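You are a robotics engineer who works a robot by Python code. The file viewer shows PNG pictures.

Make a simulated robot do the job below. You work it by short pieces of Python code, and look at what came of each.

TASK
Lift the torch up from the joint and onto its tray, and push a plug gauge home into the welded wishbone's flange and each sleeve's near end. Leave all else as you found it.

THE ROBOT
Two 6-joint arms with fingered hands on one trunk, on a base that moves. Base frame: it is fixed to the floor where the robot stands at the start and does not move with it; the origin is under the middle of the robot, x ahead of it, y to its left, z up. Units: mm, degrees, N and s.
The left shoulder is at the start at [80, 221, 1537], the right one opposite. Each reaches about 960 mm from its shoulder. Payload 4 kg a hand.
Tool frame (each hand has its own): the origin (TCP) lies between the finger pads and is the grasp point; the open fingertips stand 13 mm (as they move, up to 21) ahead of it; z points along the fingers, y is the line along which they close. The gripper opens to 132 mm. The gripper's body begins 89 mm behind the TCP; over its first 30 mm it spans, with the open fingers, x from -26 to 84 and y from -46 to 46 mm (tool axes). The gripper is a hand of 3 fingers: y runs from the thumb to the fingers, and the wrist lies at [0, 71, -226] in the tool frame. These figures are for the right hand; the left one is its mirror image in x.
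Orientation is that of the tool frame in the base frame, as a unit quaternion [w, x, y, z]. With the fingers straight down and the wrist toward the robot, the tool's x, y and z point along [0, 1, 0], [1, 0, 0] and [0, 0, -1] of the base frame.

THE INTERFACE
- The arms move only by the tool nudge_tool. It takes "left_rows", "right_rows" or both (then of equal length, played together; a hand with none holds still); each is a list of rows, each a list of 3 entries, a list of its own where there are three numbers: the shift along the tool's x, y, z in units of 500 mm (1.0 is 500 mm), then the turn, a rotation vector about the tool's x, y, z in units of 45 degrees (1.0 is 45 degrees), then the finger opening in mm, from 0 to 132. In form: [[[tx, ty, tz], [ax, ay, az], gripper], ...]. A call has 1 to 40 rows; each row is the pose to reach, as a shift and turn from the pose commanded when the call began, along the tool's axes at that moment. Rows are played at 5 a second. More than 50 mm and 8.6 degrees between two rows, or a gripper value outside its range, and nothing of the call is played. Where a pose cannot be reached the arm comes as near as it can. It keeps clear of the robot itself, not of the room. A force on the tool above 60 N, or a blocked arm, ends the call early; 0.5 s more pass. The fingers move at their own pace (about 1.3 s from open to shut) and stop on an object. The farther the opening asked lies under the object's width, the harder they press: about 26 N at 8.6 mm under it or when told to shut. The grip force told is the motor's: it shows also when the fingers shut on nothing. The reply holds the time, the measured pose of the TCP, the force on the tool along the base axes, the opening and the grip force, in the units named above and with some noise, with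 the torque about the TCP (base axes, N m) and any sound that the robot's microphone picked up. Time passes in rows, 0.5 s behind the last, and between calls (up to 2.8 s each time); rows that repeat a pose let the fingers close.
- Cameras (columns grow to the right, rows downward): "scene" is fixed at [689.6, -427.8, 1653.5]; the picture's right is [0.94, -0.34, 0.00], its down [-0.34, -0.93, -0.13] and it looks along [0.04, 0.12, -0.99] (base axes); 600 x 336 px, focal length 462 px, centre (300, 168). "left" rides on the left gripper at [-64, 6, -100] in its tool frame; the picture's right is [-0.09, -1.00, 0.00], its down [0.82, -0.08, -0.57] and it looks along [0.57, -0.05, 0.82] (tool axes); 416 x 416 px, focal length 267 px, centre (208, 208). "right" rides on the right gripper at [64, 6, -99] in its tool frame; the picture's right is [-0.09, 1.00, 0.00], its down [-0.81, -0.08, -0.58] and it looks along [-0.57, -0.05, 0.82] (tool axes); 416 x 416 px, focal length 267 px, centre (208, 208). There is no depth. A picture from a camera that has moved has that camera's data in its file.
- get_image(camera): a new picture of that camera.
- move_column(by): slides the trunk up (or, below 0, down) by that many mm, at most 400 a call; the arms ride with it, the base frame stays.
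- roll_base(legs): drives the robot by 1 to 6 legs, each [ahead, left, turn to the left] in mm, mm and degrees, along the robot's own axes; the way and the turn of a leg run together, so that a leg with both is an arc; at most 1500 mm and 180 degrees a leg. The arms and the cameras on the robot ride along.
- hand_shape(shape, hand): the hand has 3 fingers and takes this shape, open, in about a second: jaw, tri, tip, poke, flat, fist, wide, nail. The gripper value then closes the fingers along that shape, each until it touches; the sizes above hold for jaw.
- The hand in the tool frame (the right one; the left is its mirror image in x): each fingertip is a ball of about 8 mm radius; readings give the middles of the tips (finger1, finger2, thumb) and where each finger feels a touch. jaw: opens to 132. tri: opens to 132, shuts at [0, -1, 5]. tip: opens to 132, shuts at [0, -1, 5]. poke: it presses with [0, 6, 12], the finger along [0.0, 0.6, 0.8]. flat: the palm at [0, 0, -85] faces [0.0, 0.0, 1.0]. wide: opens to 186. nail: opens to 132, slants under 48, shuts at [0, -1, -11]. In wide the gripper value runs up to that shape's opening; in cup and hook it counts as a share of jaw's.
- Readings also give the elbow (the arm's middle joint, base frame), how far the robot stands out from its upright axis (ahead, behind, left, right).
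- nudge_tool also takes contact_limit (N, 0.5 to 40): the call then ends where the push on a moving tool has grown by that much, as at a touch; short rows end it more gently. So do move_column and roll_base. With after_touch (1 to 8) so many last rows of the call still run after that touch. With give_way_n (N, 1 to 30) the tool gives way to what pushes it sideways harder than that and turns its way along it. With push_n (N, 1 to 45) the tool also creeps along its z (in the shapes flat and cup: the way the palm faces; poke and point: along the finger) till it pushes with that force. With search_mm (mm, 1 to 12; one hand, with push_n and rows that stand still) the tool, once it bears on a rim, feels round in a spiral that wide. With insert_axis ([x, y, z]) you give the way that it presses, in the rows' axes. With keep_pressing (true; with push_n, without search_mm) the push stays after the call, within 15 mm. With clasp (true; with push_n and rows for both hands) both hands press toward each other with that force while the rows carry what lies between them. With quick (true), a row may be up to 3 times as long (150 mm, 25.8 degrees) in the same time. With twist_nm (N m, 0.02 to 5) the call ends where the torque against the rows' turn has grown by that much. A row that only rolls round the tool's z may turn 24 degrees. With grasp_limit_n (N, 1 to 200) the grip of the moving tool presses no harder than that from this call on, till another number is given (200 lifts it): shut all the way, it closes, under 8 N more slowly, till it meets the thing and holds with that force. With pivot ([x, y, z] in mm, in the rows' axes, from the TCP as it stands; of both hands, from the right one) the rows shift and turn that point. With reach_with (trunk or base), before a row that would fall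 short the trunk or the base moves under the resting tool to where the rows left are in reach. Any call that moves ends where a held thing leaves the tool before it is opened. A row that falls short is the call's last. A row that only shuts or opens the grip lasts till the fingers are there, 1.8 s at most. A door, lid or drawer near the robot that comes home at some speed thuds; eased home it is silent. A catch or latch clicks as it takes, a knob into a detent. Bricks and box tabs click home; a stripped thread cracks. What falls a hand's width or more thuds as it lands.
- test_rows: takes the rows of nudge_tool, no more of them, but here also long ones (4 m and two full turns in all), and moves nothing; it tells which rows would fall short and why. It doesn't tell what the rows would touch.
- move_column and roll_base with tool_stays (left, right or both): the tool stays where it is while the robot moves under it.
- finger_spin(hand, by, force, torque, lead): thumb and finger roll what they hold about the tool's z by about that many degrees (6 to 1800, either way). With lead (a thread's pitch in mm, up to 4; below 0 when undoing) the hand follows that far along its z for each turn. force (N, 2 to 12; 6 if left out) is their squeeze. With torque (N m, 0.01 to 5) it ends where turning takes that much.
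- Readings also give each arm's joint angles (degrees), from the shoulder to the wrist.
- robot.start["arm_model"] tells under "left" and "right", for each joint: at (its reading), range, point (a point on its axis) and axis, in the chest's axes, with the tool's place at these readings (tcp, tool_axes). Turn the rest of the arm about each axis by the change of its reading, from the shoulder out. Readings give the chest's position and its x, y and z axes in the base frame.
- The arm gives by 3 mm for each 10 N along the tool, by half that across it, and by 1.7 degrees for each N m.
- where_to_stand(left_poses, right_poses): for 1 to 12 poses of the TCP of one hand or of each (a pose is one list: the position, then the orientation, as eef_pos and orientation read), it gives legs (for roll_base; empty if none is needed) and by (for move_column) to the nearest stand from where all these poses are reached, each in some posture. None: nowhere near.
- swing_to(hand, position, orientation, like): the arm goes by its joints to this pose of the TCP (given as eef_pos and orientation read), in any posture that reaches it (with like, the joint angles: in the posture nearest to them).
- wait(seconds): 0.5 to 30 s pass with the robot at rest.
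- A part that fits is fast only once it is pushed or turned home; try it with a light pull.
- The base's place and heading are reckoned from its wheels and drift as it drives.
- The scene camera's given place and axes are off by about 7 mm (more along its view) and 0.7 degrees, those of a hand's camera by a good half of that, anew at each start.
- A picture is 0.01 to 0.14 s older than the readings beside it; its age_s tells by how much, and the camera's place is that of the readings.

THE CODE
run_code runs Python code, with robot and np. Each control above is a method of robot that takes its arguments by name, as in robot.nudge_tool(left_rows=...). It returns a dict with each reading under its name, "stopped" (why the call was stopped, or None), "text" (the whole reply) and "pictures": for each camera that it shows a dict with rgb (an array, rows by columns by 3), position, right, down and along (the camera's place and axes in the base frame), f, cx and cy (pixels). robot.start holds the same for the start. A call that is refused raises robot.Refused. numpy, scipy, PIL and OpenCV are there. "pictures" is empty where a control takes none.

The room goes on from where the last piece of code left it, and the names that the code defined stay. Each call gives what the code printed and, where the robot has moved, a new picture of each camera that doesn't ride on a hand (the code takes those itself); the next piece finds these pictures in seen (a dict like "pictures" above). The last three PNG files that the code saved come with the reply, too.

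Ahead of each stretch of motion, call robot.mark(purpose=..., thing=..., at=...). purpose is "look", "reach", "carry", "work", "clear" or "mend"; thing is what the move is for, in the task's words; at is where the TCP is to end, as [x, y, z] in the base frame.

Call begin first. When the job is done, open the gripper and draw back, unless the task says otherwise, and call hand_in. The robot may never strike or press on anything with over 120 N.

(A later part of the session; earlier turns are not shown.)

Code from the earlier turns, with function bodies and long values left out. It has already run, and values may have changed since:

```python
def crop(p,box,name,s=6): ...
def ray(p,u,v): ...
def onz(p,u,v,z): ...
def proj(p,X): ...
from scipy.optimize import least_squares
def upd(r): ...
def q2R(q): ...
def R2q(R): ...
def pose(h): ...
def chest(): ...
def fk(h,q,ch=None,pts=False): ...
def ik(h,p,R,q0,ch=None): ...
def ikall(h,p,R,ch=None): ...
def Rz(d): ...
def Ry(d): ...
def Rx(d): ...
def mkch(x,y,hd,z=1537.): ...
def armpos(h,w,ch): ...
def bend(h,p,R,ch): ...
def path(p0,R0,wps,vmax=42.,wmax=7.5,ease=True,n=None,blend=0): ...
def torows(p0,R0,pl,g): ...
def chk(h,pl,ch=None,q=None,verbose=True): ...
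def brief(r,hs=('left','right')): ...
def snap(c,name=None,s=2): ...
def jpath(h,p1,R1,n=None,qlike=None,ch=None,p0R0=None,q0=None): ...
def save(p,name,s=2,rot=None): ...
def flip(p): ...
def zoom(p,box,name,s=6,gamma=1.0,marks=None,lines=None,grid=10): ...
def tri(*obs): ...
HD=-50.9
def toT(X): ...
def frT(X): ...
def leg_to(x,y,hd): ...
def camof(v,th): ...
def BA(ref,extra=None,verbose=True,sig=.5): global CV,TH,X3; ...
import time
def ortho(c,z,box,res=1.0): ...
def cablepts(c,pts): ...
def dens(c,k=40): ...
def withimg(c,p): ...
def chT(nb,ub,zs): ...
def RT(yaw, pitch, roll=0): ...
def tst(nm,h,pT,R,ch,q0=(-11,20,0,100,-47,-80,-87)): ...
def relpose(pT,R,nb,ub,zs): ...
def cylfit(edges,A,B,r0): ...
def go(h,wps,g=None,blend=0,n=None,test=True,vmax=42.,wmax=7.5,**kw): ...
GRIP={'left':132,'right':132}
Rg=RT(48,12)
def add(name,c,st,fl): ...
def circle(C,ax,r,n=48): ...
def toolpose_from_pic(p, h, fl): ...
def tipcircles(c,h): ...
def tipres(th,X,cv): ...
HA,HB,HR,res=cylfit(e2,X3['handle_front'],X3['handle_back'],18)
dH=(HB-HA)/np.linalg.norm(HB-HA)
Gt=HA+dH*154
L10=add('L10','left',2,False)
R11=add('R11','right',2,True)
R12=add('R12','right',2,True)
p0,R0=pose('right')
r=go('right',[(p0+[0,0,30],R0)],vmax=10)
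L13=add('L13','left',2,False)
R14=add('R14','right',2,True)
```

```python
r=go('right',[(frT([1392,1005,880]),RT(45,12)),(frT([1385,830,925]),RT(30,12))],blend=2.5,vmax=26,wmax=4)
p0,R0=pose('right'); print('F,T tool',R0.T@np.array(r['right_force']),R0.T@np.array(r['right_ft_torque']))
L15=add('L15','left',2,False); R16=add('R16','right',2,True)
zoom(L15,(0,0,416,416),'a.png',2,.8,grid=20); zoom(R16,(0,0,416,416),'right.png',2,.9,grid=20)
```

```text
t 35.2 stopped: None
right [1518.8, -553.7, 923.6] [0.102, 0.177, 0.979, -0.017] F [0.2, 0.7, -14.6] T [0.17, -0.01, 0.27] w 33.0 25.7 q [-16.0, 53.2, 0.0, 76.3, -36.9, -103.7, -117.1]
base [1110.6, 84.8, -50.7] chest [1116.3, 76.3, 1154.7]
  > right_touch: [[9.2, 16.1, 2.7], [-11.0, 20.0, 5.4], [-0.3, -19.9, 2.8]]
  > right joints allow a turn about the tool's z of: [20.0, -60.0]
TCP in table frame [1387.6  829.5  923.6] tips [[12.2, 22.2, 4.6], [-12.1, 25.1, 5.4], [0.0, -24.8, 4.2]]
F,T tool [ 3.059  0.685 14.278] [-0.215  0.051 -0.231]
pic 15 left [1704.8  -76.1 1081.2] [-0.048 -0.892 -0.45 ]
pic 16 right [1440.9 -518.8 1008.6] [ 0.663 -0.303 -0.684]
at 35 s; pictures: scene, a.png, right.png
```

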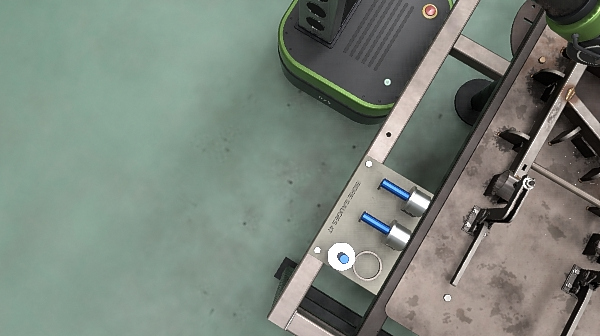

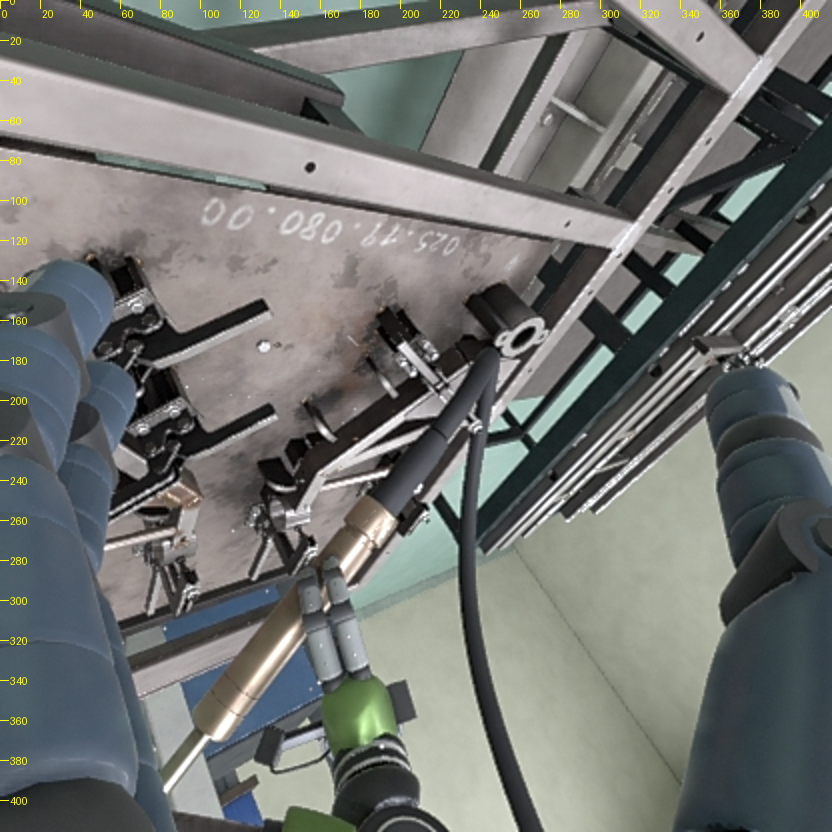

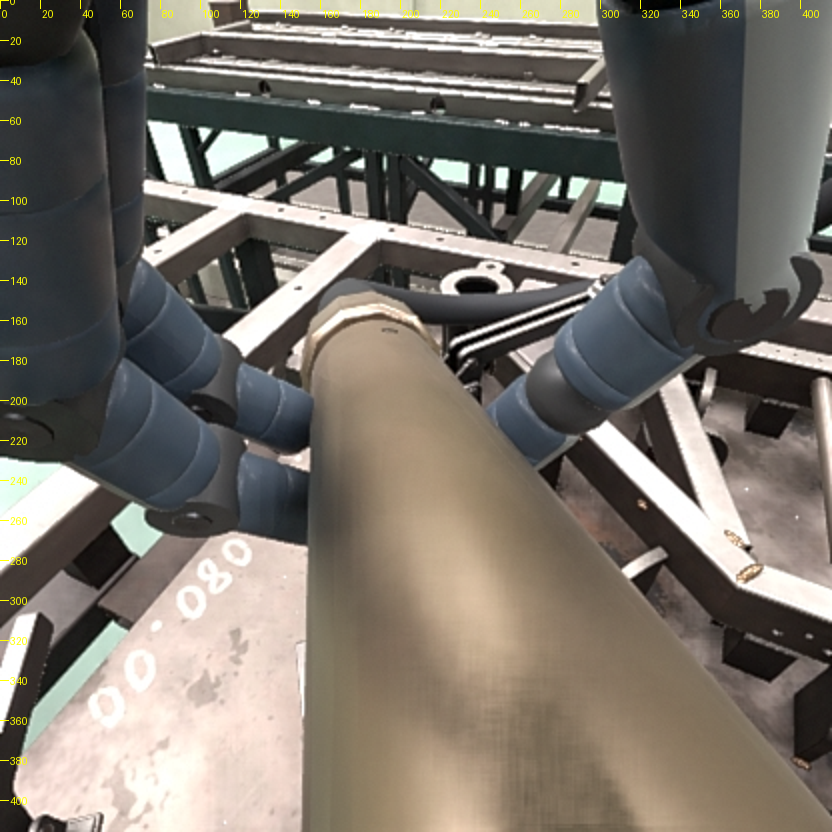

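```python
zoom(L15,(60,150,290,416),'a.png',4,.8); zoom(R16,(130,110,330,230),'b.png',6,.7)
```

```text
at 35 s; pictures: a.png, b.png
```

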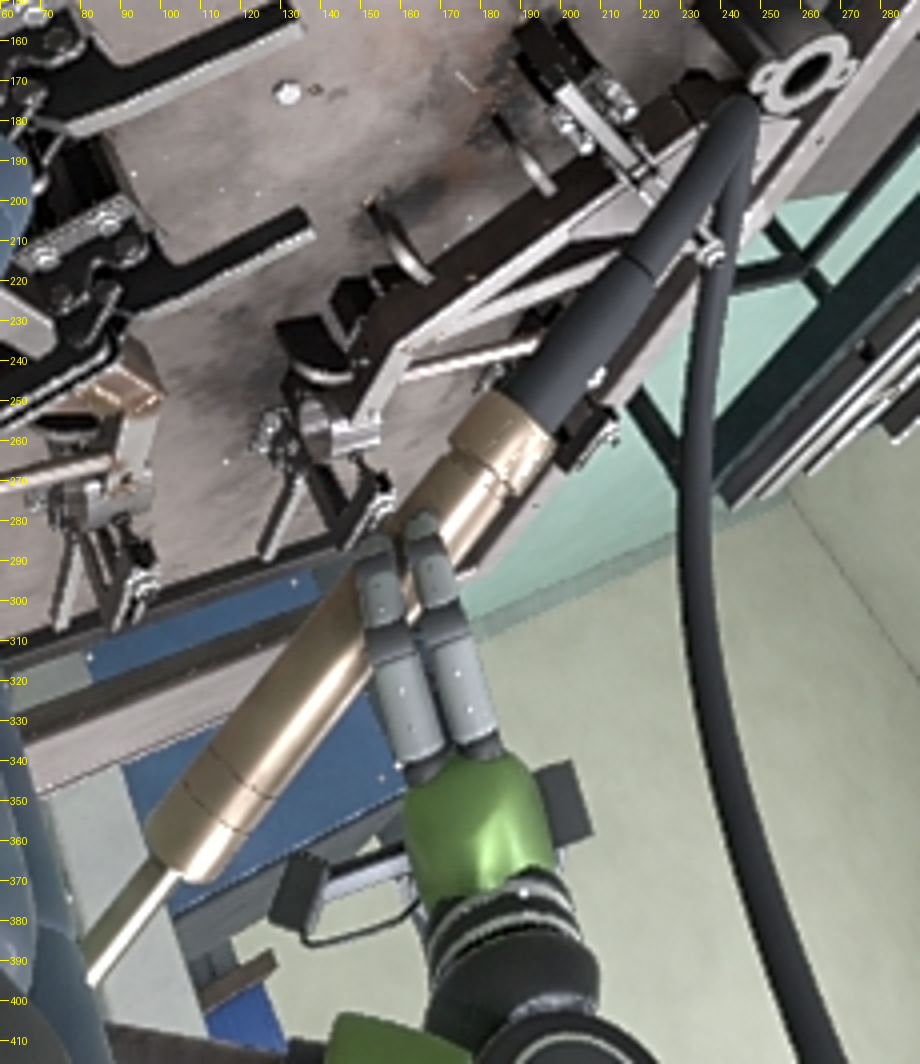

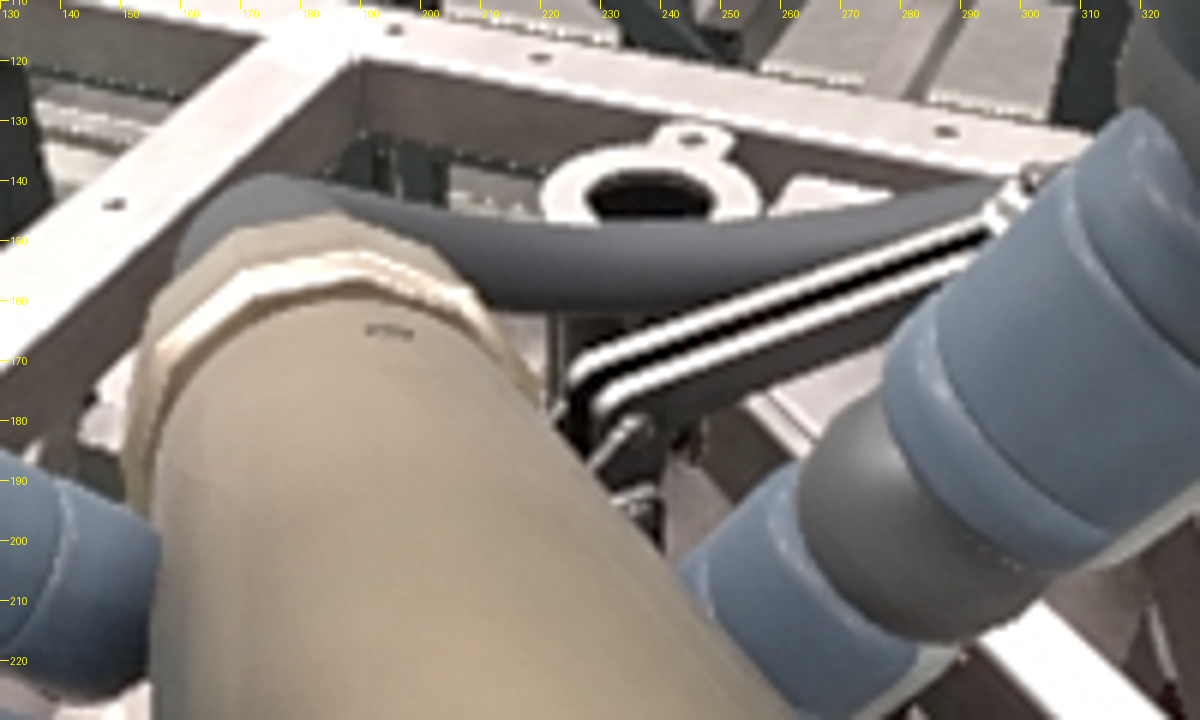

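```python
p0,R0=pose('right')
def axisfit(edges,p0,d0,r=18.7):
    d0=d0/np.linalg.norm(d0); a1=np.cross(d0,[0,0,1]); a1/=np.linalg.norm(a1); a2=np.cross(a1,d0)
    def g(x):
        d=d0+x[2]*a1+x[3]*a2; return p0+x[0]*a1+x[1]*a2,d/np.linalg.norm(d)
    def f(x):
        a,d=g(x); out=[]
        for v,u_,v_ in edges:
            o,e=ray(CV[v],u_,v_); n=np.cross(d,e); out.append(abs((o-a)@n)/np.linalg.norm(n)-r)
        return out+[x[0]/4,x[1]/4]
    s=least_squares(f,[0,0,0,0]); return *g(s.x),s.fun
a,d,res=axisfit([('R16',155,220),('R16',151.5,410),('R16',240,203),('R16',410,396),('L15',97,356),('L15',145,296),('L15',113,369),('L15',150,321),('L15',185,275),('L15',171,264)],p0,frT([.8,.45,-.4]))
print(toT(a),toT(d),'pitch',np.degrees(np.arcsin(d[2])),'yaw',np.degrees(np.arctan2(*toT(d)[1::-1])),res.round(1)); print('in tool',R0.T@(a-p0),R0.T@d)
def online(c,uv,a,d):
    o,e=ray(c,*uv); A=np.array([d,-e]).T; t=np.linalg.lstsq(A,o-a,rcond=None)[0]; return t[0],np.linalg.norm(a+d*t[0]-o-e*t[1])
print('front',online(L15,(103,365),a,d),'relief',online(L15,(219.5,216.5),a,d), toT(a+d*184))
D=dens(np.array([(176,148),(200,151),(225,155),(250,154),(275,149),(295,144)]))
for p in [(245,178),(244,190),(240,205),(238,220),(236,240)]:
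    best=min((tri((L15,*p),(R16,*q)) for q in D),key=lambda t:t[1].sum()); print(p,toT(best[0]).round(),best[1].round(1))
print('farspindle',*[toT(x).round() if i==0 else x for i,x in enumerate(tri((L15,237.5,213),(R16,302,141),(CV['L6'],229,202.5),(CV['L4'],179,135)))])
print('farflange',toT(tri((L15,261.5,168.5),(R16,238.5,143.5),(CV['L2'],172.7,237))[0]))
```

```text
[1388.729  828.923  925.326] [ 0.743  0.553 -0.377] pitch -22.121451618859705 yaw 36.64046544416076 [ 0.   0.1 -0.   0.1 -1.2 -0.9 -1.  -0.9 -1.4 -1.4  0.3  0.5]
in tool [-1.073 -1.041 -1.541] [-0.824  0.099  0.558]
front (np.float64(-156.10958929688073), np.float64(0.04601253955058444)) relief (np.float64(184.58267299177447), np.float64(0.20135889089015283)) [1525.501  930.65   856.037]
(245, 178) [1694.  938.  754.] [0.4 0.4]
(244, 190) [1735.  885.  751.] [0.1 0.1]
(240, 205) [1728.  846.  774.] [0. 0.]
(238, 220) [1700.  826.  805.] [6. 6.]
(236, 240) [1640.  821.  852.] [18. 18.]
farspindle [1731.  819.  785.] [3.621 3.08  2.047 1.485]
farflange [1786.891  945.863  727.044]
at 35 s; pictures: none, as the robot has not moved
```

```python
r=upd(robot.move_column(by=150)); brief(r,('right',)); p0,R0=pose('right'); print(toT(p0),'F,T tool',R0.T@np.array(r['right_force']),R0.T@np.array(r['right_ft_torque']))
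L17=add('L17','left',2,False); R18=add('R18','right',2,True)
zoom(L17,(0,0,416,416),'a.png',2.5,.8,grid=20); zoom(R18,(0,0,416,416),'right.png',2.5,.9,grid=20)
```

```text
t 38.0 stopped: None
right [1517.3, -554.7, 1073.2] [0.101, 0.182, 0.978, -0.017] F [0.7, 0.8, -15.5] T [0.36, -0.07, 0.05] w 32.5 25.9 q [-16.1, 53.3, 0.0, 76.4, -37.2, -104.0, -116.8]
base [1110.6, 84.9, -50.7] chest [1116.7, 76.0, 1302.4]
  > right_touch: [[9.7, 17.7, 3.7], [-10.5, 19.6, 7.0], [-0.6, -20.7, 2.9]]
[1387.397  827.659 1073.2  ] F,T tool [ 2.8    0.944 15.253] [-0.364  0.064  0.025]
pic 17 left [1706.3  -76.4 1229.5] [-0.047 -0.892 -0.45 ]
pic 18 right [1441.2 -516.5 1159.4] [ 0.661 -0.309 -0.683]
at 38 s; pictures: scene, a.png, right.png
```

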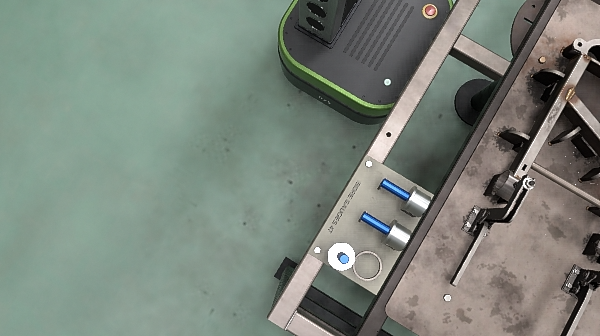

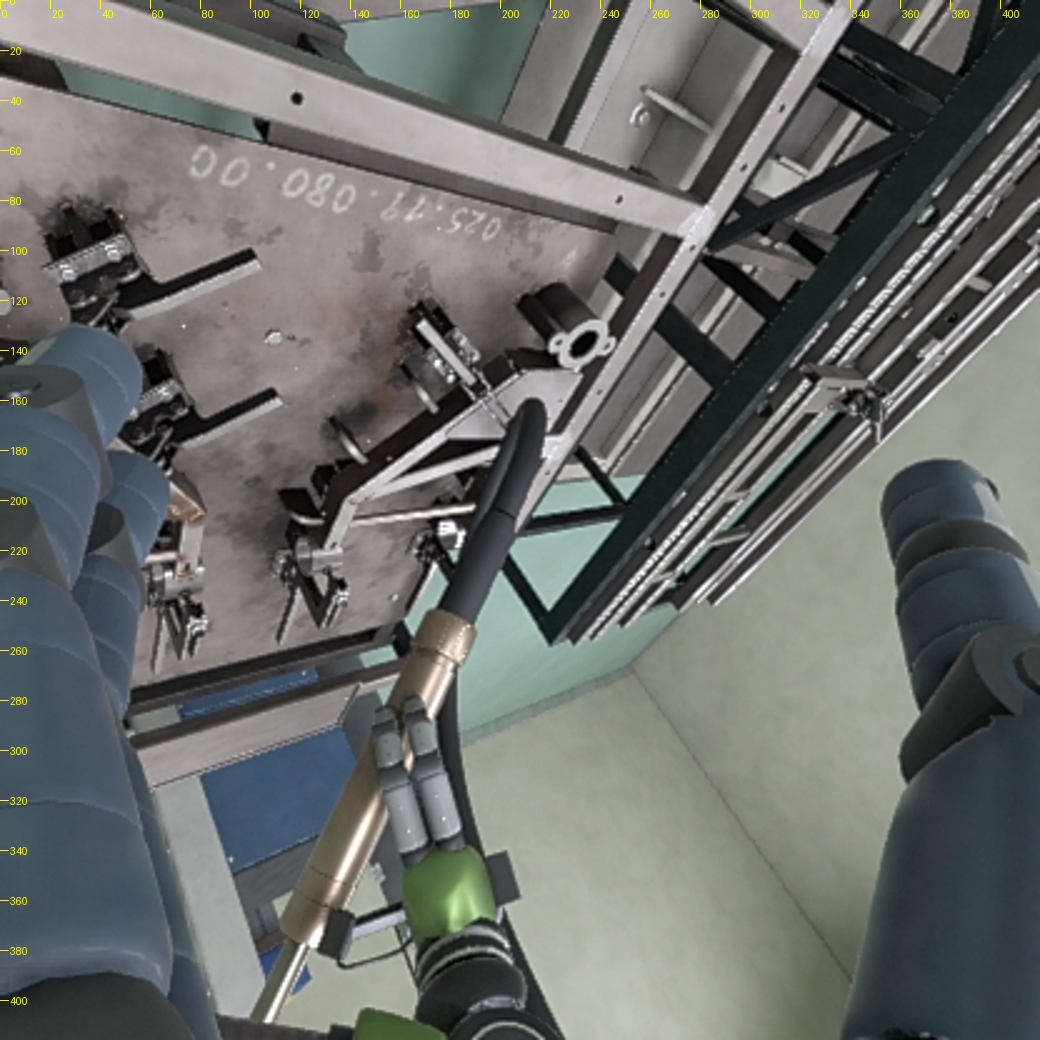

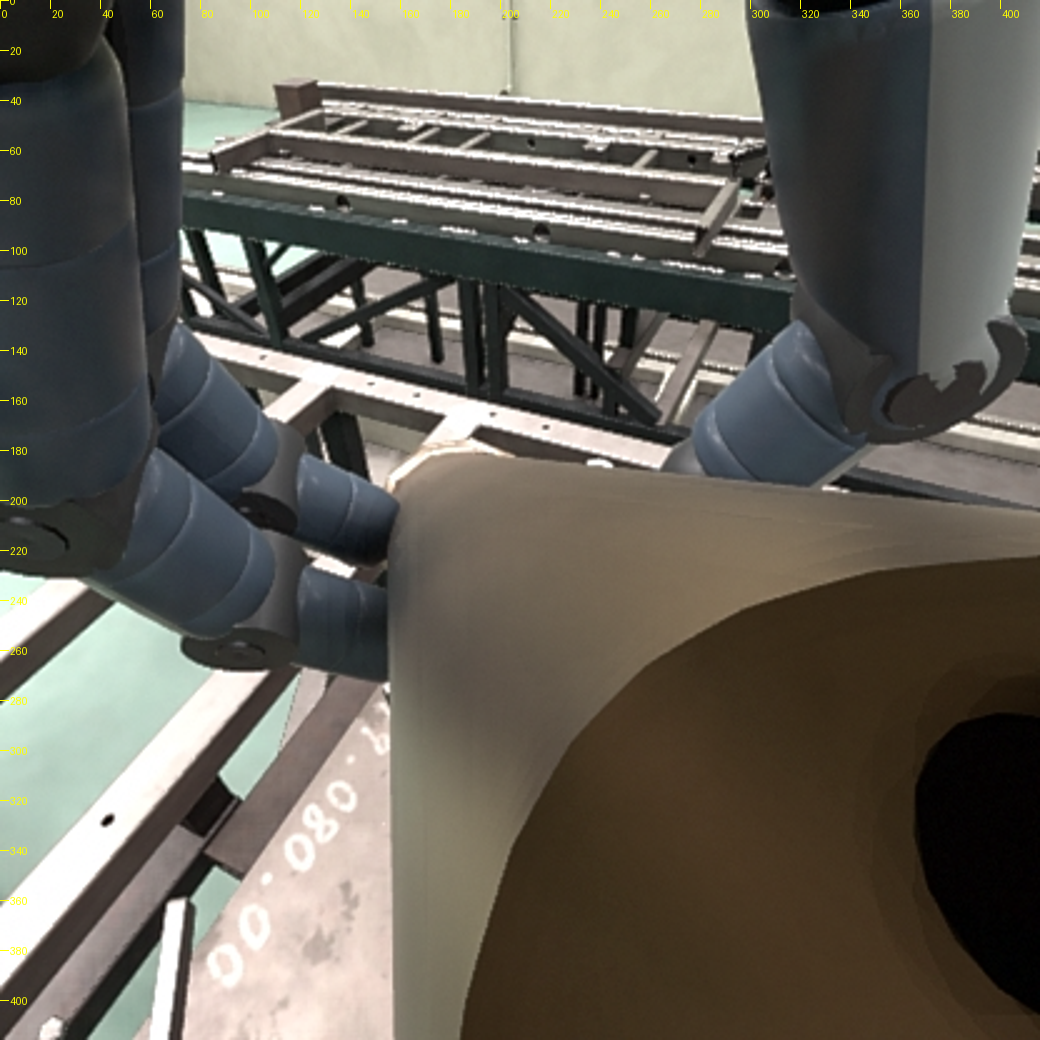

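```python
p0,R0=pose('right')
def axis1(c,front,rear,p0,lf=-156,lr=184.5):
    def f(x):
        d=np.array([np.cos(x[0])*np.cos(x[1]),np.sin(x[0])*np.cos(x[1]),np.sin(x[1])]); a=p0+x[2:5]
        return np.r_[proj(c,a+d*(lf+x[5]))-front,proj(c,a+d*(lr+x[5]))-rear,x[2:5]/2,x[5]/4]
    s=least_squares(f,[np.radians(HD+35),-.5,0,0,0,0]); x=s.x
    d=np.array([np.cos(x[0])*np.cos(x[1]),np.sin(x[0])*np.cos(x[1]),np.sin(x[1])])
    print('yaw',np.degrees(x[0])-HD,'pitch',np.degrees(x[1]),s.fun.round(1),'relief end',toT(p0+d*lr).round()); return d
d=axis1(L17,(121,375.5),(200.5,205),p0)
for z in (780,820,860,900): print(z,toT(onz(L17,213.5,163,z)).round())
o,e=ray(L17,179,290); print([toT(o+e*t).round() for t in (450,500,550,600)])
o,e=ray(L17,218,412); print([toT(o+e*t).round() for t in (450,500,550,600)])
for z in (1073,):
  for zs in (1302,):
    tst('swing','right',[1385,530,z],RT(15,12),chT(634,915,zs)); tst('over','right',[1410,85,z],RT(10,12),chT(660,470,zs))
```

```text
yaw 46.89630787270137 pitch -33.60854275680495 [-0.   0.2  0.1 -0.2 -0.1 -0.1 -0.1 -0.1] relief end [1492.  940.  971.]
780 [1699.  887.  780.]
820 [1649.  921.  820.]
860 [1599.  956.  860.]
900 [1549.  991.  900.]
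[array([1370.,  909., 1112.]), array([1396.,  869., 1099.]), array([1422.,  828., 1086.]), array([1448.,  787., 1073.])]
[array([1351.,  883., 1278.]), array([1375.,  840., 1284.]), array([1399.,  796., 1289.]), array([1422.,  752., 1295.])]
swing      [  10.   54.    0.   75.  -31.  -98. -124.] err 0 elbow [1034.  638. 1112.]
over       [  10.   54.    0.   74.  -34. -100. -120.] err 0 elbow [1062.  196. 1114.]
at 38 s; pictures: none, as the robot has not moved
```

```python
r=go('right',[(frT([1335,690,1073]),RT(20,12)),(frT([1345,530,1073]),RT(7,12))],blend=3,vmax=24,wmax=4)
def ft(r):
    p0,R0=pose('right'); print('T-frame F',toT(r['right_force']),'T',toT(r['right_ft_torque']),'| tool F',R0.T@np.array(r['right_force']),'T',R0.T@np.array(r['right_ft_torque']))
ft(r)
L19=add('L19','left',2,False); R20=add('R20','right',2,True)
zoom(L19,(0,0,416,416),'a.png',2.5,.8,grid=20); zoom(R20,(0,0,416,416),'right.png',2,.9,grid=20)
```

```text
t 41.2 stopped: stopped in row 7 (right hand): the held thing left the tool; the commanded pose is now the measured one
right [1439.8, -580.8, 1082.4] [0.104, 0.228, 0.968, -0.032] F [0.3, 0.1, 0.5] T [-0.01, 0.03, 0.0] w 6.0 0.0 q [-10.2, 48.4, 0.0, 87.8, -38.7, -108.2, -121.1]
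base [1110.6, 84.8, -50.7] chest [1116.0, 77.9, 1303.3]
  > right joints allow a turn about the tool's z of: [10.0, -60.0]
  > stopped in row 7 (right hand): the held thing left the tool; the commanded pose is now the measured one
TCP in table frame [1358.8  751.1 1082.4] tips [[10.9, 10.0, 5.6], [-11.6, 11.4, 5.1], [0.4, -11.0, 4.3]]
T-frame F [0.112 0.296 0.5  ] T [-0.03   0.011  0.   ] | tool F [-0.327  0.216 -0.443] T [ 0.022  0.022 -0.005]
pic 19 left [1705.8  -74.2 1230.8] [-0.047 -0.893 -0.448]
pic 20 right [1367.1 -536.4 1165.3] [ 0.63  -0.385 -0.674]
at 41 s; pictures: scene, a.png, right.png
```

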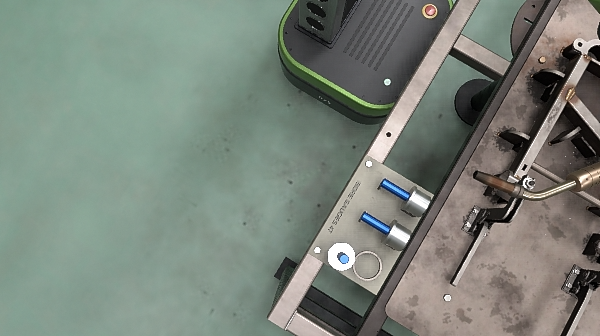

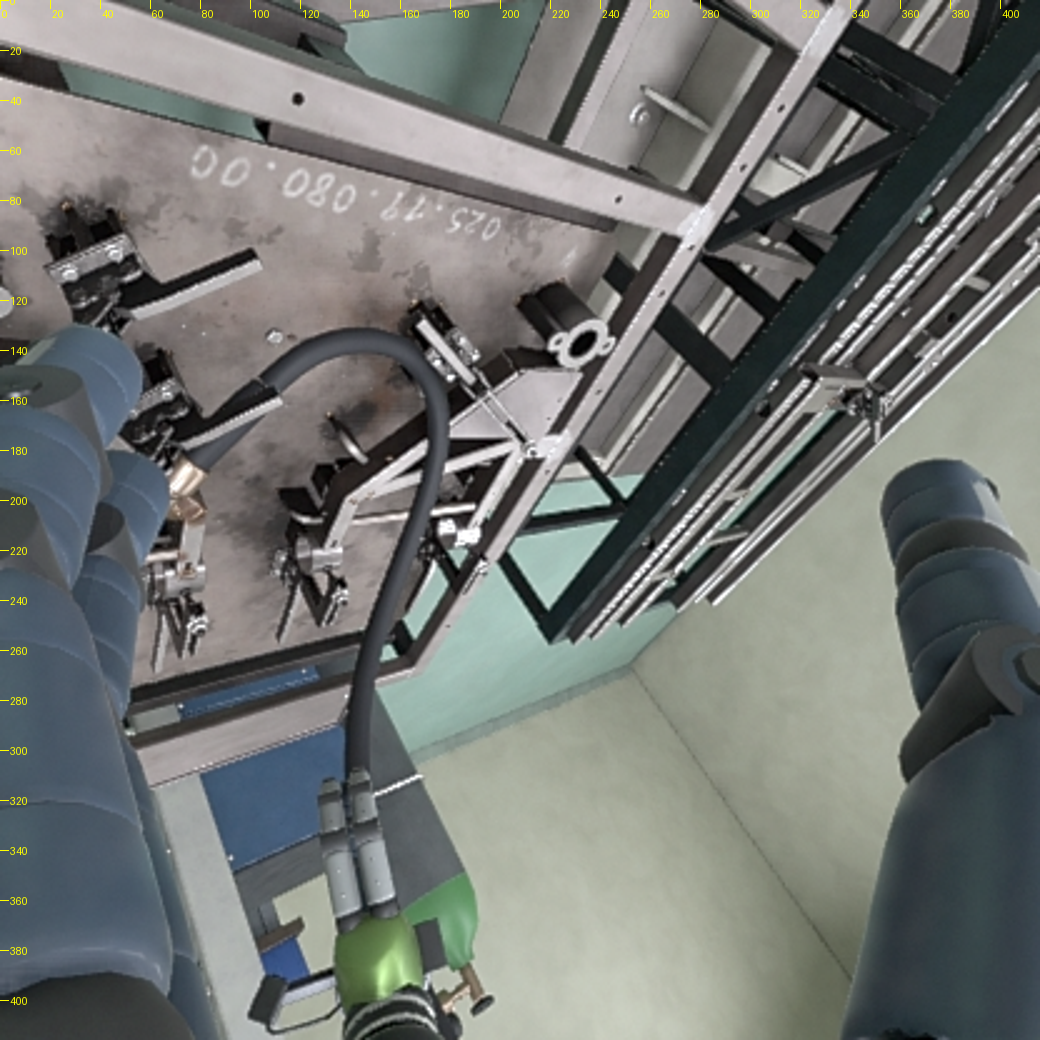

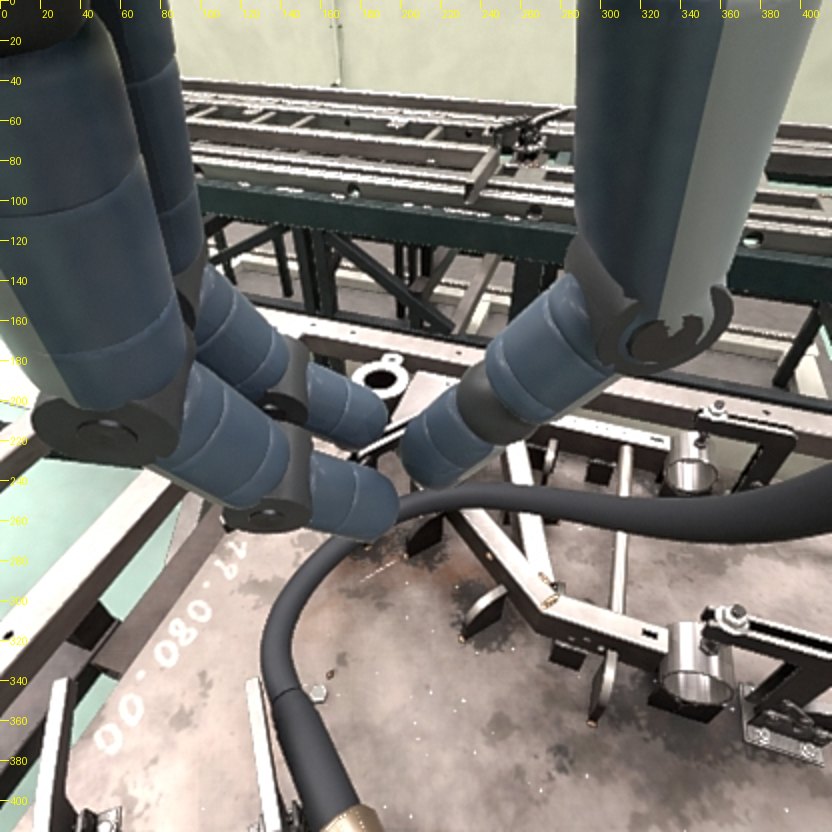

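```python
print(r['text'])
S2=robot.get_image(camera='scene')['pictures']['scene']; cs=withimg(CV['S'],S2)
zoom(cs,(440,90,600,270),'a.png',6,.8); zoom(L19,(30,90,220,280),'b.png',5.5,.8); zoom(R20,(90,280,240,416),'c.png',6,.9)
```

```text
t: 41.2
left_eef_pos: [1703.6, -180.0, 1173.8]
left_orientation: [0.003, -0.456, 0.829, -0.325]
left_force: [0.7, -0.5, -0.5]
left_ft_torque: [-0.03, 0.0, 0.02]
left_width: 131.9
left_grip_force: 0.2
left_shape: jaw
left_fingertips: [[-11.5, 73.6, 5.3], [12.5, 73.7, 4.6], [-0.4, -75.1, 3.8]]
left_joint angles: [12.9, 27.1, 0.0, 141.6, 4.4, -93.4, -163.4]
left_elbow: [1497.4, 33.5, 985.9]
right_eef_pos: [1439.8, -580.8, 1082.4]
right_orientation: [0.104, 0.228, 0.968, -0.032]
right_force: [0.3, 0.1, 0.5]
right_ft_torque: [-0.01, 0.03, 0.0]
right_width: 6.0
right_grip_force: 0.0
right_shape: jaw
right_fingertips: [[10.9, 10.0, 5.6], [-11.6, 11.4, 5.1], [0.4, -11.0, 4.3]]
right_joint angles: [-10.2, 48.4, 0.0, 87.8, -38.7, -108.2, -121.1]
right_elbow: [1225.0, -320.7, 1083.3]
right joints allow a turn about the tool's z of: [10.0, -60.0]
trunk travel left (down, up): [-556.0, 284.0]
robot x, y, heading: [1110.6, 84.8, -50.7]
stands out: [746.0, 290.0, 389.0, 302.0]
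chest position: [1116.0, 77.9, 1303.3]
chest axes: [[0.6347, -0.7728, -0.0035], [0.7728, 0.6347, -0.0013], [0.0033, -0.0019, 1.0]]
stopped in row 7 (right hand): the held thing left the tool; the commanded pose is now the measured one
at 43 s; pictures: a.png, b.png, c.png
```

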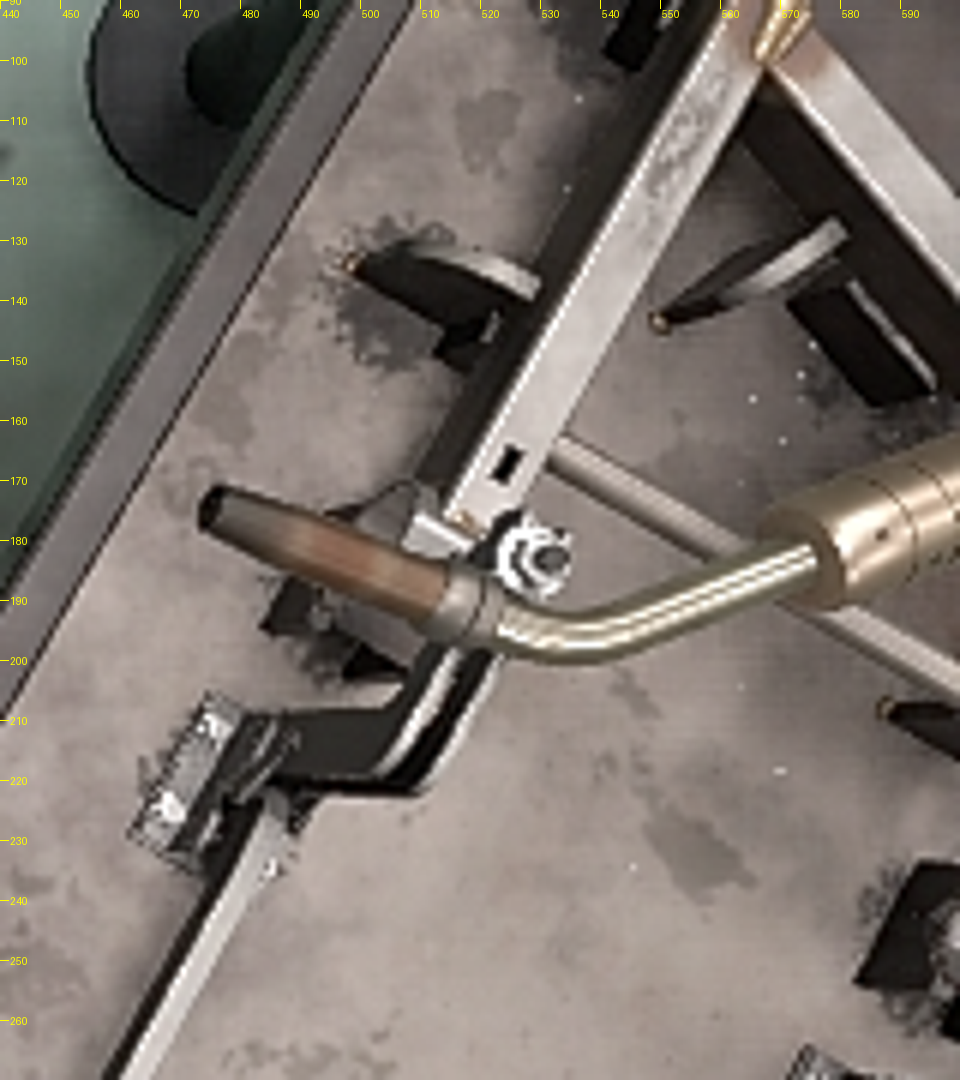

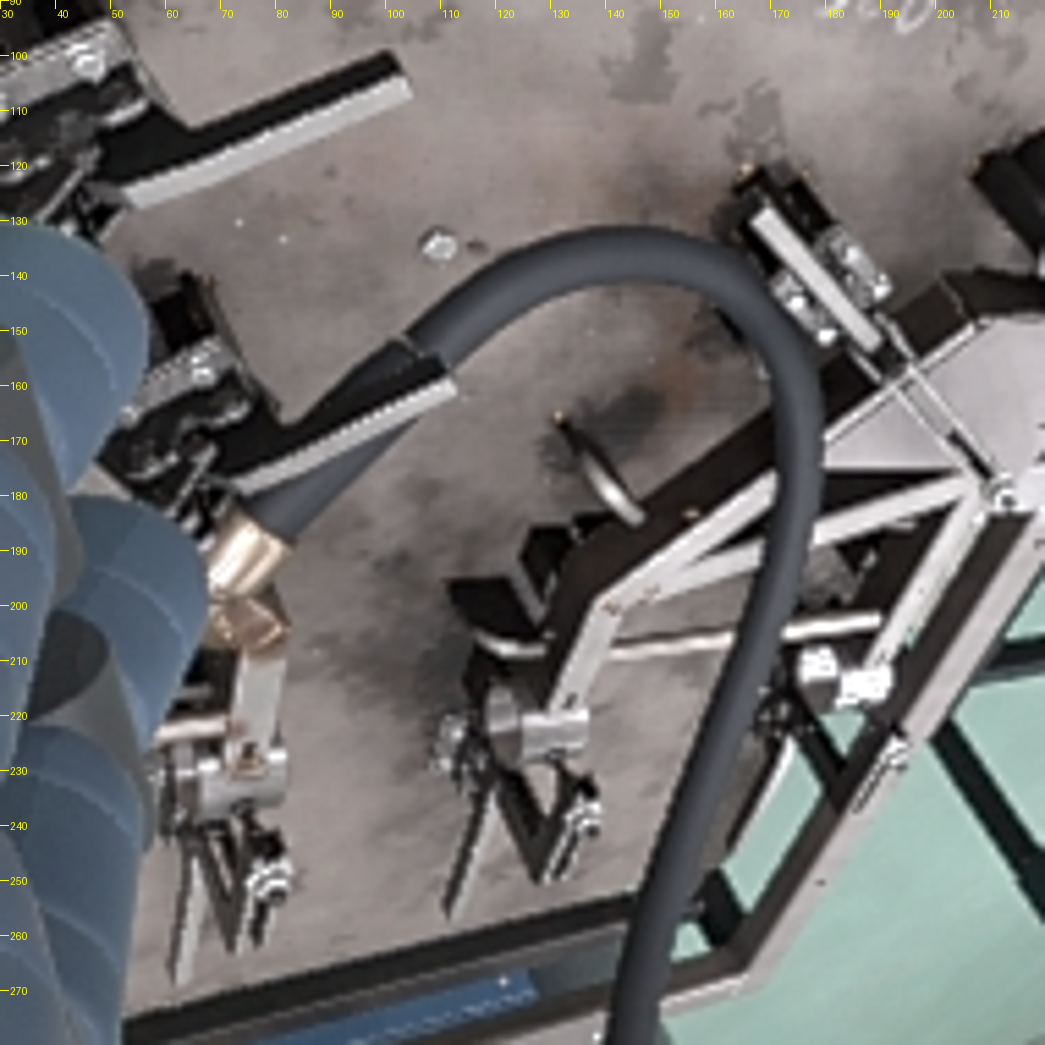

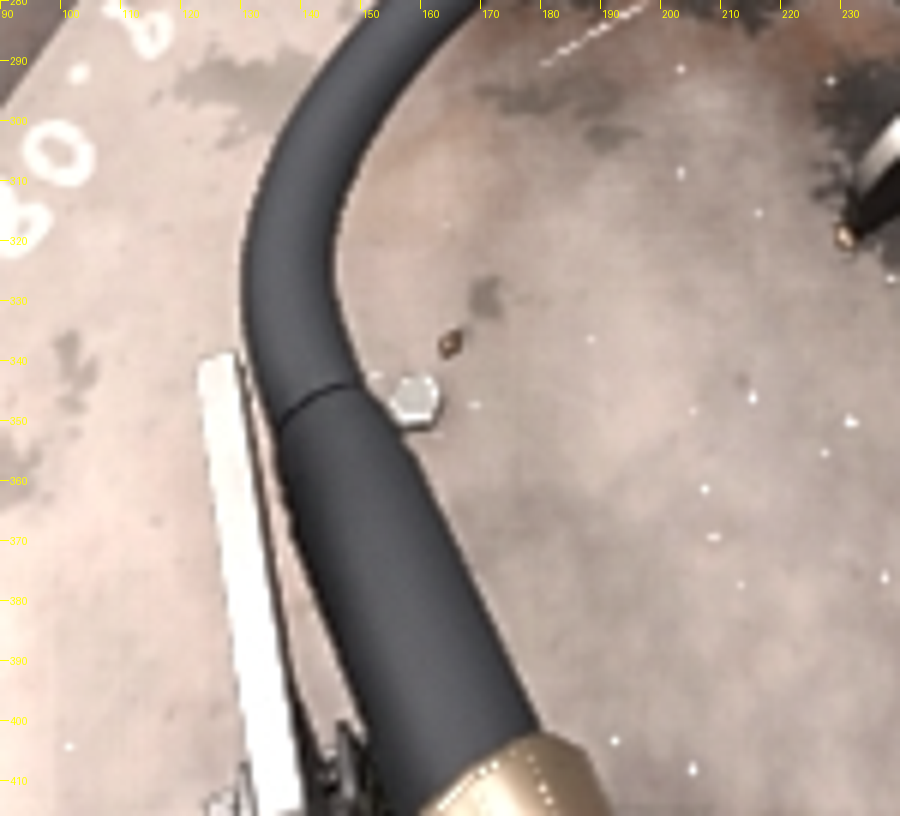

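```python
TM=dict(front=[0,0,0],relief=[338,0,0],collar=[237,0,0],tip=[-183,81.7,0],bend=[-84,4,0],screwF=[14,0,18.7],screw=[183.6,0,18.7],trig=[63.5,-23,0])  # x to the rear, y left, z up
def torchfit(obs,x0):
    def g(x): return frT(x[:3]),Rz(HD)@Rz(x[3])@Ry(x[4])@Rx(x[5])
    def f(x):
        o,R=g(x); return np.concatenate([proj(c,o+R@np.array(TM[k]))-uv for k,c,uv in obs])
    s=least_squares(f,x0); print('front',s.x[:3].round(1),'yaw,pitch(rear down +),roll',s.x[3:].round(1),s.fun.round(1)); return g(s.x)
To,TR=torchfit([('relief',L19,(106,155.5)),('relief',R20,(143.5,350)),('collar',L19,(77,187)),('collar',R20,(175,414)),('front',cs,(574,182.7)),('tip',cs,(475.3,174.5)),('bend',cs,(538,197)),('screwF',cs,(586.8,179))],[1170,620,780,45,10,0])
for k in TM: print(k,toT(To+TR@np.array(TM[k])).round())
D=dens(np.array([(143,348),(138,325),(145,300),(165,275),(195,257),(235,249),(280,250),(330,256),(370,258),(414,248)]))
CB2=[]
for p in [(106,155.5),(120,143),(140,136),(160,139),(172,152),(175,175),(170,200),(163,225),(153,252),(146,275),(143,300)]:
    best=min((tri((L19,*p),(R20,*q)) for q in D),key=lambda t:t[1].sum()); print(p,toT(best[0]).round(),best[1].round(1)); CB2.append(toT(best[0]))
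```

```text
front [1187.6  604.6  781.6] yaw,pitch(rear down +),roll [51.3  9.  -3.4] [ 0.9  0.7  1.5 -0.6 -0.2 -1.5 -1.8  1.4  0.8  1.2 -0.4  0.1 -0.7 -0.6  1.1  0.6]
front [1188.  605.  782.]
relief [1396.  865.  729.]
collar [1334.  787.  744.]
tip [1010.  514.  805.]
bend [1133.  542.  795.]
screwF [1197.  618.  798.]
screw [1302.  749.  771.]
trig [1245.  639.  773.]
(106, 155.5) [1395.  868.  730.] [1.7 1.7]
(120, 143) [1427.  896.  716.] [0.2 0.2]
(140, 136) [1478.  914.  708.] [0.1 0.1]
(160, 139) [1545.  904.  701.] [0.2 0.2]
(172, 152) [1600.  864.  705.] [0.1 0.1]
(175, 175) [1635.  787.  722.] [0. 0.]
(170, 200) [1629.  709.  759.] [0.1 0.1]
(163, 225) [1639.  594.  773.] [0. 0.]
(153, 252) [1467.  733.  942.] [0. 0.]
(146, 275) [1425.  729.  994.] [0. 0.]
(143, 300) [1440.  628. 1014.] [0. 0.]
at 43 s; pictures: none, as the robot has not moved
```

```python
from scipy.optimize import minimize
NS=28
def rod(P0,d0,A,L,lam3,T0=None,torch=None,anchor_dir=None):
    """unit weight per length; EI=lam3. lengths in m. P0: relief end, d0: its direction. returns points, force on start, moment on start"""
    l=L/NS
    if T0 is None:
        s=np.linspace(0,1,NS)[:,None]; e=(A-P0)/np.linalg.norm(A-P0); T0=d0*(1-s)**3*2+e*s+np.array([0.3,0,0])*(1-s)
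    W=l*l*(NS-np.arange(NS)-.5); mu=np.zeros(3); K=300.
    x=T0.ravel().copy()
    for it in range(5):
        def f(x):
            V=x.reshape(-1,3); n=np.linalg.norm(V,axis=1)[:,None]; T=V/n
            Dd=np.diff(T,axis=0); E=lam3/(2*l)*(Dd**2).sum()+lam3/l*((T[0]-d0)**2).sum()+W@T[:,2]
            G=np.zeros_like(T); G[1:]+=lam3/l*Dd; G[:-1]-=lam3/l*Dd; G[0]+=2*lam3/l*(T[0]-d0); G[:,2]+=W
            c=P0+l*T.sum(0)-A; E+=mu@c+K/2*c@c; G+=l*(mu+K*c)
            G=(G-T*(G*T).sum(1)[:,None])/n
            return E+.05*((n-1)**2).sum(),(G+.1*(n-1)*T).ravel()
        s=minimize(f,x,jac=True,method='L-BFGS-B',options=dict(maxiter=600,ftol=1e-14,gtol=1e-8)); x=s.x
        T=x.reshape(-1,3); T=T/np.linalg.norm(T,axis=1)[:,None]; mu=mu+K*(P0+l*T.sum(0)-A)
    pts=np.vstack([P0,P0+l*np.cumsum(T,0)])
    Fa=-mu; Fs=Fa+np.array([0,0,-L]); mid=(pts[1:]+pts[:-1])/2
    Ms=np.cross(A-P0,Fa)+np.cross(mid-P0,[0,0,-l]).sum(0)
    return pts,Fs,Ms,T
C0=np.array([(1572,1189,739),(1638,1192,738),(1695,1156,745),(1751,1078,773),(1734,988,825),(1677,922,896),(1616,876,985),(1571,845,1099),(1529,821,1239),(1498,803,1399),(1472,790,1561)])/1000+[.005,-.004,0]
def distc(pts,Q):
    Dn=dens(pts,12); return np.array([ (lambda d:d[np.argmin((d**2).sum(1))])(Dn-q) for q in Q])
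P0=np.array([1.525,1.151,.741]); d0=np.array([.67,.743,0])
cache={}
def f(x):
    pts,Fs,Ms,T=rod(P0,d0,np.array([x[0],x[1],2.0]),x[2],np.exp(x[3]),cache.get('T')); cache['T']=T
    return distc(pts,C0).ravel()*1000
t=time.time(); s=least_squares(f,[1.43,.77,1.68,np.log(.01)],diff_step=3e-3,max_nfev=15); print(s.x,np.exp(s.x[3]),np.abs(s.fun).max(),np.linalg.norm(s.fun.reshape(-1,3),axis=1).round(),time.time()-t)
pts,Fs,Ms,T=rod(P0,d0,np.array([s.x[0],s.x[1],2.0]),s.x[2],np.exp(s.x[3]),cache['T']); print((pts[::2]*1000).round(),Fs,Ms)
```

```text
[ 1.387  0.758  1.67  -4.885] 0.007559765746998998 20.70677220745676 [ 4. 10. 12. 22. 12.  9. 22. 16.  7.  7. 17.] 1.277613878250122
[[1525. 1151.  741.]
 [1634. 1186.  730.]
 [1723. 1113.  744.]
 [1736. 1010.  799.]
 [1701.  930.  879.]
 [1651.  879.  974.]
 [1602.  847. 1078.]
 [1559.  825. 1187.]
 [1522.  810. 1300.]
 [1492.  798. 1414.]
 [1465.  788. 1530.]
 [1442.  779. 1647.]
 [1422.  772. 1764.]
 [1404.  765. 1882.]
 [1387.  758. 2000.]] [-0.183 -0.069 -0.301] [-0.016  0.014 -0.063]
at 43 s; pictures: none, as the robot has not moved
```

```python
AN=np.array([s.x[0],s.x[1],2.0]); LC=s.x[2]; LAM=np.exp(s.x[3]); T_init=cache['T'].copy()
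def cable_on(tcp,yaw,pitch,al=154,T0=None):
    d=Rz(yaw)@Ry(pitch)@np.array([1.,0,0]); r=(338-al)/1000*d
    pts,F,M,T=rod(np.array(tcp)/1000+r,d,AN,LC,LAM,T0)
    M=M+np.cross(r,F); side=Rz(yaw)@np.array([0,1.,0]); up=np.cross(d,side)
    return pts,F,np.array([M@d,M@side,M@up]),T
T=T_init
for tcp,yaw,pitch in [((1399,1016,766),48,2),((1389,829,925),36.6,22),((1387,828,1073),47,34)]:
    pts,F,M,T=cable_on(tcp,yaw,pitch,T0=T); i=np.argmin(pts[:,2]); print(tcp,'F',F,'M roll,pitch(rear down),yaw',M,'low',(pts[i]*1000).round(),'at z1100',(pts[np.argmin(abs(pts[i:,2]-1.1))+i]*1000).round())
print()
for z in (880,):
  T=T_init
  for (n,u),yaw in [((1285,726),51),((1300,600),45),((1330,450),40),((1370,300),35),((1420,150),25),((1440,83),10)]:
    for pitch in (0,15):
        pts,F,M,T=cable_on((n,u,z),yaw,pitch,T0=T); i=np.argmin(pts[:,2]); print((n,u,z),yaw,pitch,'F',F,'M',M,'low',(pts[i]*1000).round(),'z1100',(pts[np.argmin(abs(pts[i:,2]-1.1))+i]*1000).round())
pts,F,M,T=cable_on((1440,83,745),10,0,T0=T); print(F,M,(pts[::3]*1000).round())
```

```text
(1399, 1016, 766) F [-0.183 -0.067 -0.287] M roll,pitch(rear down),yaw [ 0.     0.08  -0.046] low [1682. 1158.  737.] at z1100 [1597.  843. 1076.]
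(1389, 829, 925) F [-0.125  0.08  -0.23 ] M roll,pitch(rear down),yaw [ 0.     0.094 -0.01 ] low [1659.  865.  718.] at z1100 [1510.  685. 1118.]
(1387, 828, 1073) F [-0.008  0.057 -0.236] M roll,pitch(rear down),yaw [ 0.     0.091 -0.001] low [1514.  875.  741.] at z1100 [1398.  707. 1107.]

(1285, 726, 880) 51 0 F [-0.171  0.054 -0.369] M [-0.     0.126  0.011] low [1630.  890.  765.] z1100 [1602.  705. 1074.]
(1285, 726, 880) 51 15 F [-0.188  0.019 -0.364] M [0.    0.112 0.008] low [1585.  921.  728.] z1100 [1620.  746. 1078.]
(1300, 600, 880) 45 0 F [ 0.024 -0.196 -0.433] M [-0.     0.14  -0.021] low [1504.  972.  765.] z1100 [1368. 1019. 1086.]
(1300, 600, 880) 45 15 F [-0.032 -0.194 -0.42 ] M [-0.     0.126 -0.012] low [1521.  910.  726.] z1100 [1437. 1012. 1085.]
(1330, 450, 880) 40 0 F [-0.013 -0.142 -0.415] M [-0.     0.134 -0.004] low [1559.  807.  764.] z1100 [1411.  924. 1122.]
(1330, 450, 880) 40 15 F [-0.033 -0.134 -0.38 ] M [0.    0.114 0.003] low [1549.  809.  725.] z1100 [1430.  908. 1120.]
(1370, 300, 880) 35 0 F [-0.043 -0.075 -0.393] M [-0.     0.125  0.018] low [1609.  649.  775.] z1100 [1447.  837. 1111.]
(1370, 300, 880) 35 15 F [-0.055 -0.061 -0.346] M [0.    0.101 0.025] low [1592.  651.  735.] z1100 [1454.  820. 1110.]
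(1420, 150, 880) 25 0 F [-0.089  0.02  -0.356] M [-0.     0.111  0.054] low [1674.  475.  801.] z1100 [1496.  725. 1114.]
(1420, 150, 880) 25 15 F [-0.101  0.042 -0.295] M [-0.     0.084  0.062] low [1667.  419.  759.] z1100 [1497.  707. 1115.]
(1440, 83, 880) 10 0 F [-0.136  0.107 -0.314] M [0.    0.096 0.086] low [1719.  356.  828.] z1100 [1554.  620. 1075.]
(1440, 83, 880) 10 15 F [-0.15   0.139 -0.235] M [-0.     0.07   0.097] low [1711.  301.  781.] z1100 [1550.  603. 1076.]
[-0.166  0.153 -0.224] [0.    0.05  0.104] [[1621.  115.  745.]
 [1726.  247.  748.]
 [1696.  409.  810.]
 [1626.  521.  929.]
 [1563.  593. 1080.]
 [1513.  641. 1245.]
 [1474.  677. 1416.]
 [1443.  706. 1590.]
 [1417.  731. 1765.]
 [1394.  752. 1941.]]
at 43 s; pictures: none, as the robot has not moved
```

```python
P0=toT(To+TR@np.array(TM['relief']))/1000; d0=toT(TR[:,0])
pts,F,M,Tn=rod(P0,d0,AN,LC,LAM,T_init); print((pts[::2]*1000).round())
ln=[[frT(p*1000) for p in pts[:20]]]
zoom(L19,(0,60,300,416),'a.png',3,.8,grid=20,lines=ln); zoom(R20,(0,100,416,416),'b.png',2.5,.9,grid=20,lines=[ln[0][:13]])
c=chT(634,915,1303)
G=toT(To+TR@np.array([162,0,0])); print(G)
for pt in (0,6,12): tst('g','right',G-[0,0,9],RT(51,pt),c); tst('pre','right',G+[-15,-18,120],RT(51,pt+8),c)
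```

```text
[[1396.  865.  729.]
 [1482.  939.  693.]
 [1596.  968.  688.]
 [1685.  947.  759.]
 [1702.  906.  868.]
 [1672.  869.  977.]
 [1626.  842. 1084.]
 [1580.  822. 1192.]
 [1539.  807. 1303.]
 [1504.  795. 1417.]
 [1474.  786. 1532.]
 [1448.  778. 1648.]
 [1425.  770. 1765.]
 [1405.  764. 1882.]
 [1387.  758. 2000.]]
[1287.719  729.356  756.163]
g          [  -9.   23.    0.   74.  -30.  -70. -128.] err 0 elbow [893. 722. 973.]
pre        [  -4.   20.    0.   98.  -21.  -84. -138.] err 0 elbow [882. 707. 966.]
g          [  -7.   20.    0.   78.  -26.  -66. -128.] err 0 elbow [876. 714. 964.]
pre        [  -2.   18.    0.  101.  -17.  -81. -137.] err 0 elbow [867. 701. 959.]
g          [  -5.   17.    0.   81.  -22.  -63. -128.] err 0 elbow [861. 708. 957.]
pre        [  -0.   16.    0.  104.  -12.  -77. -135.] err 0 elbow [853. 695. 953.]
at 43 s; pictures: a.png, b.png
```

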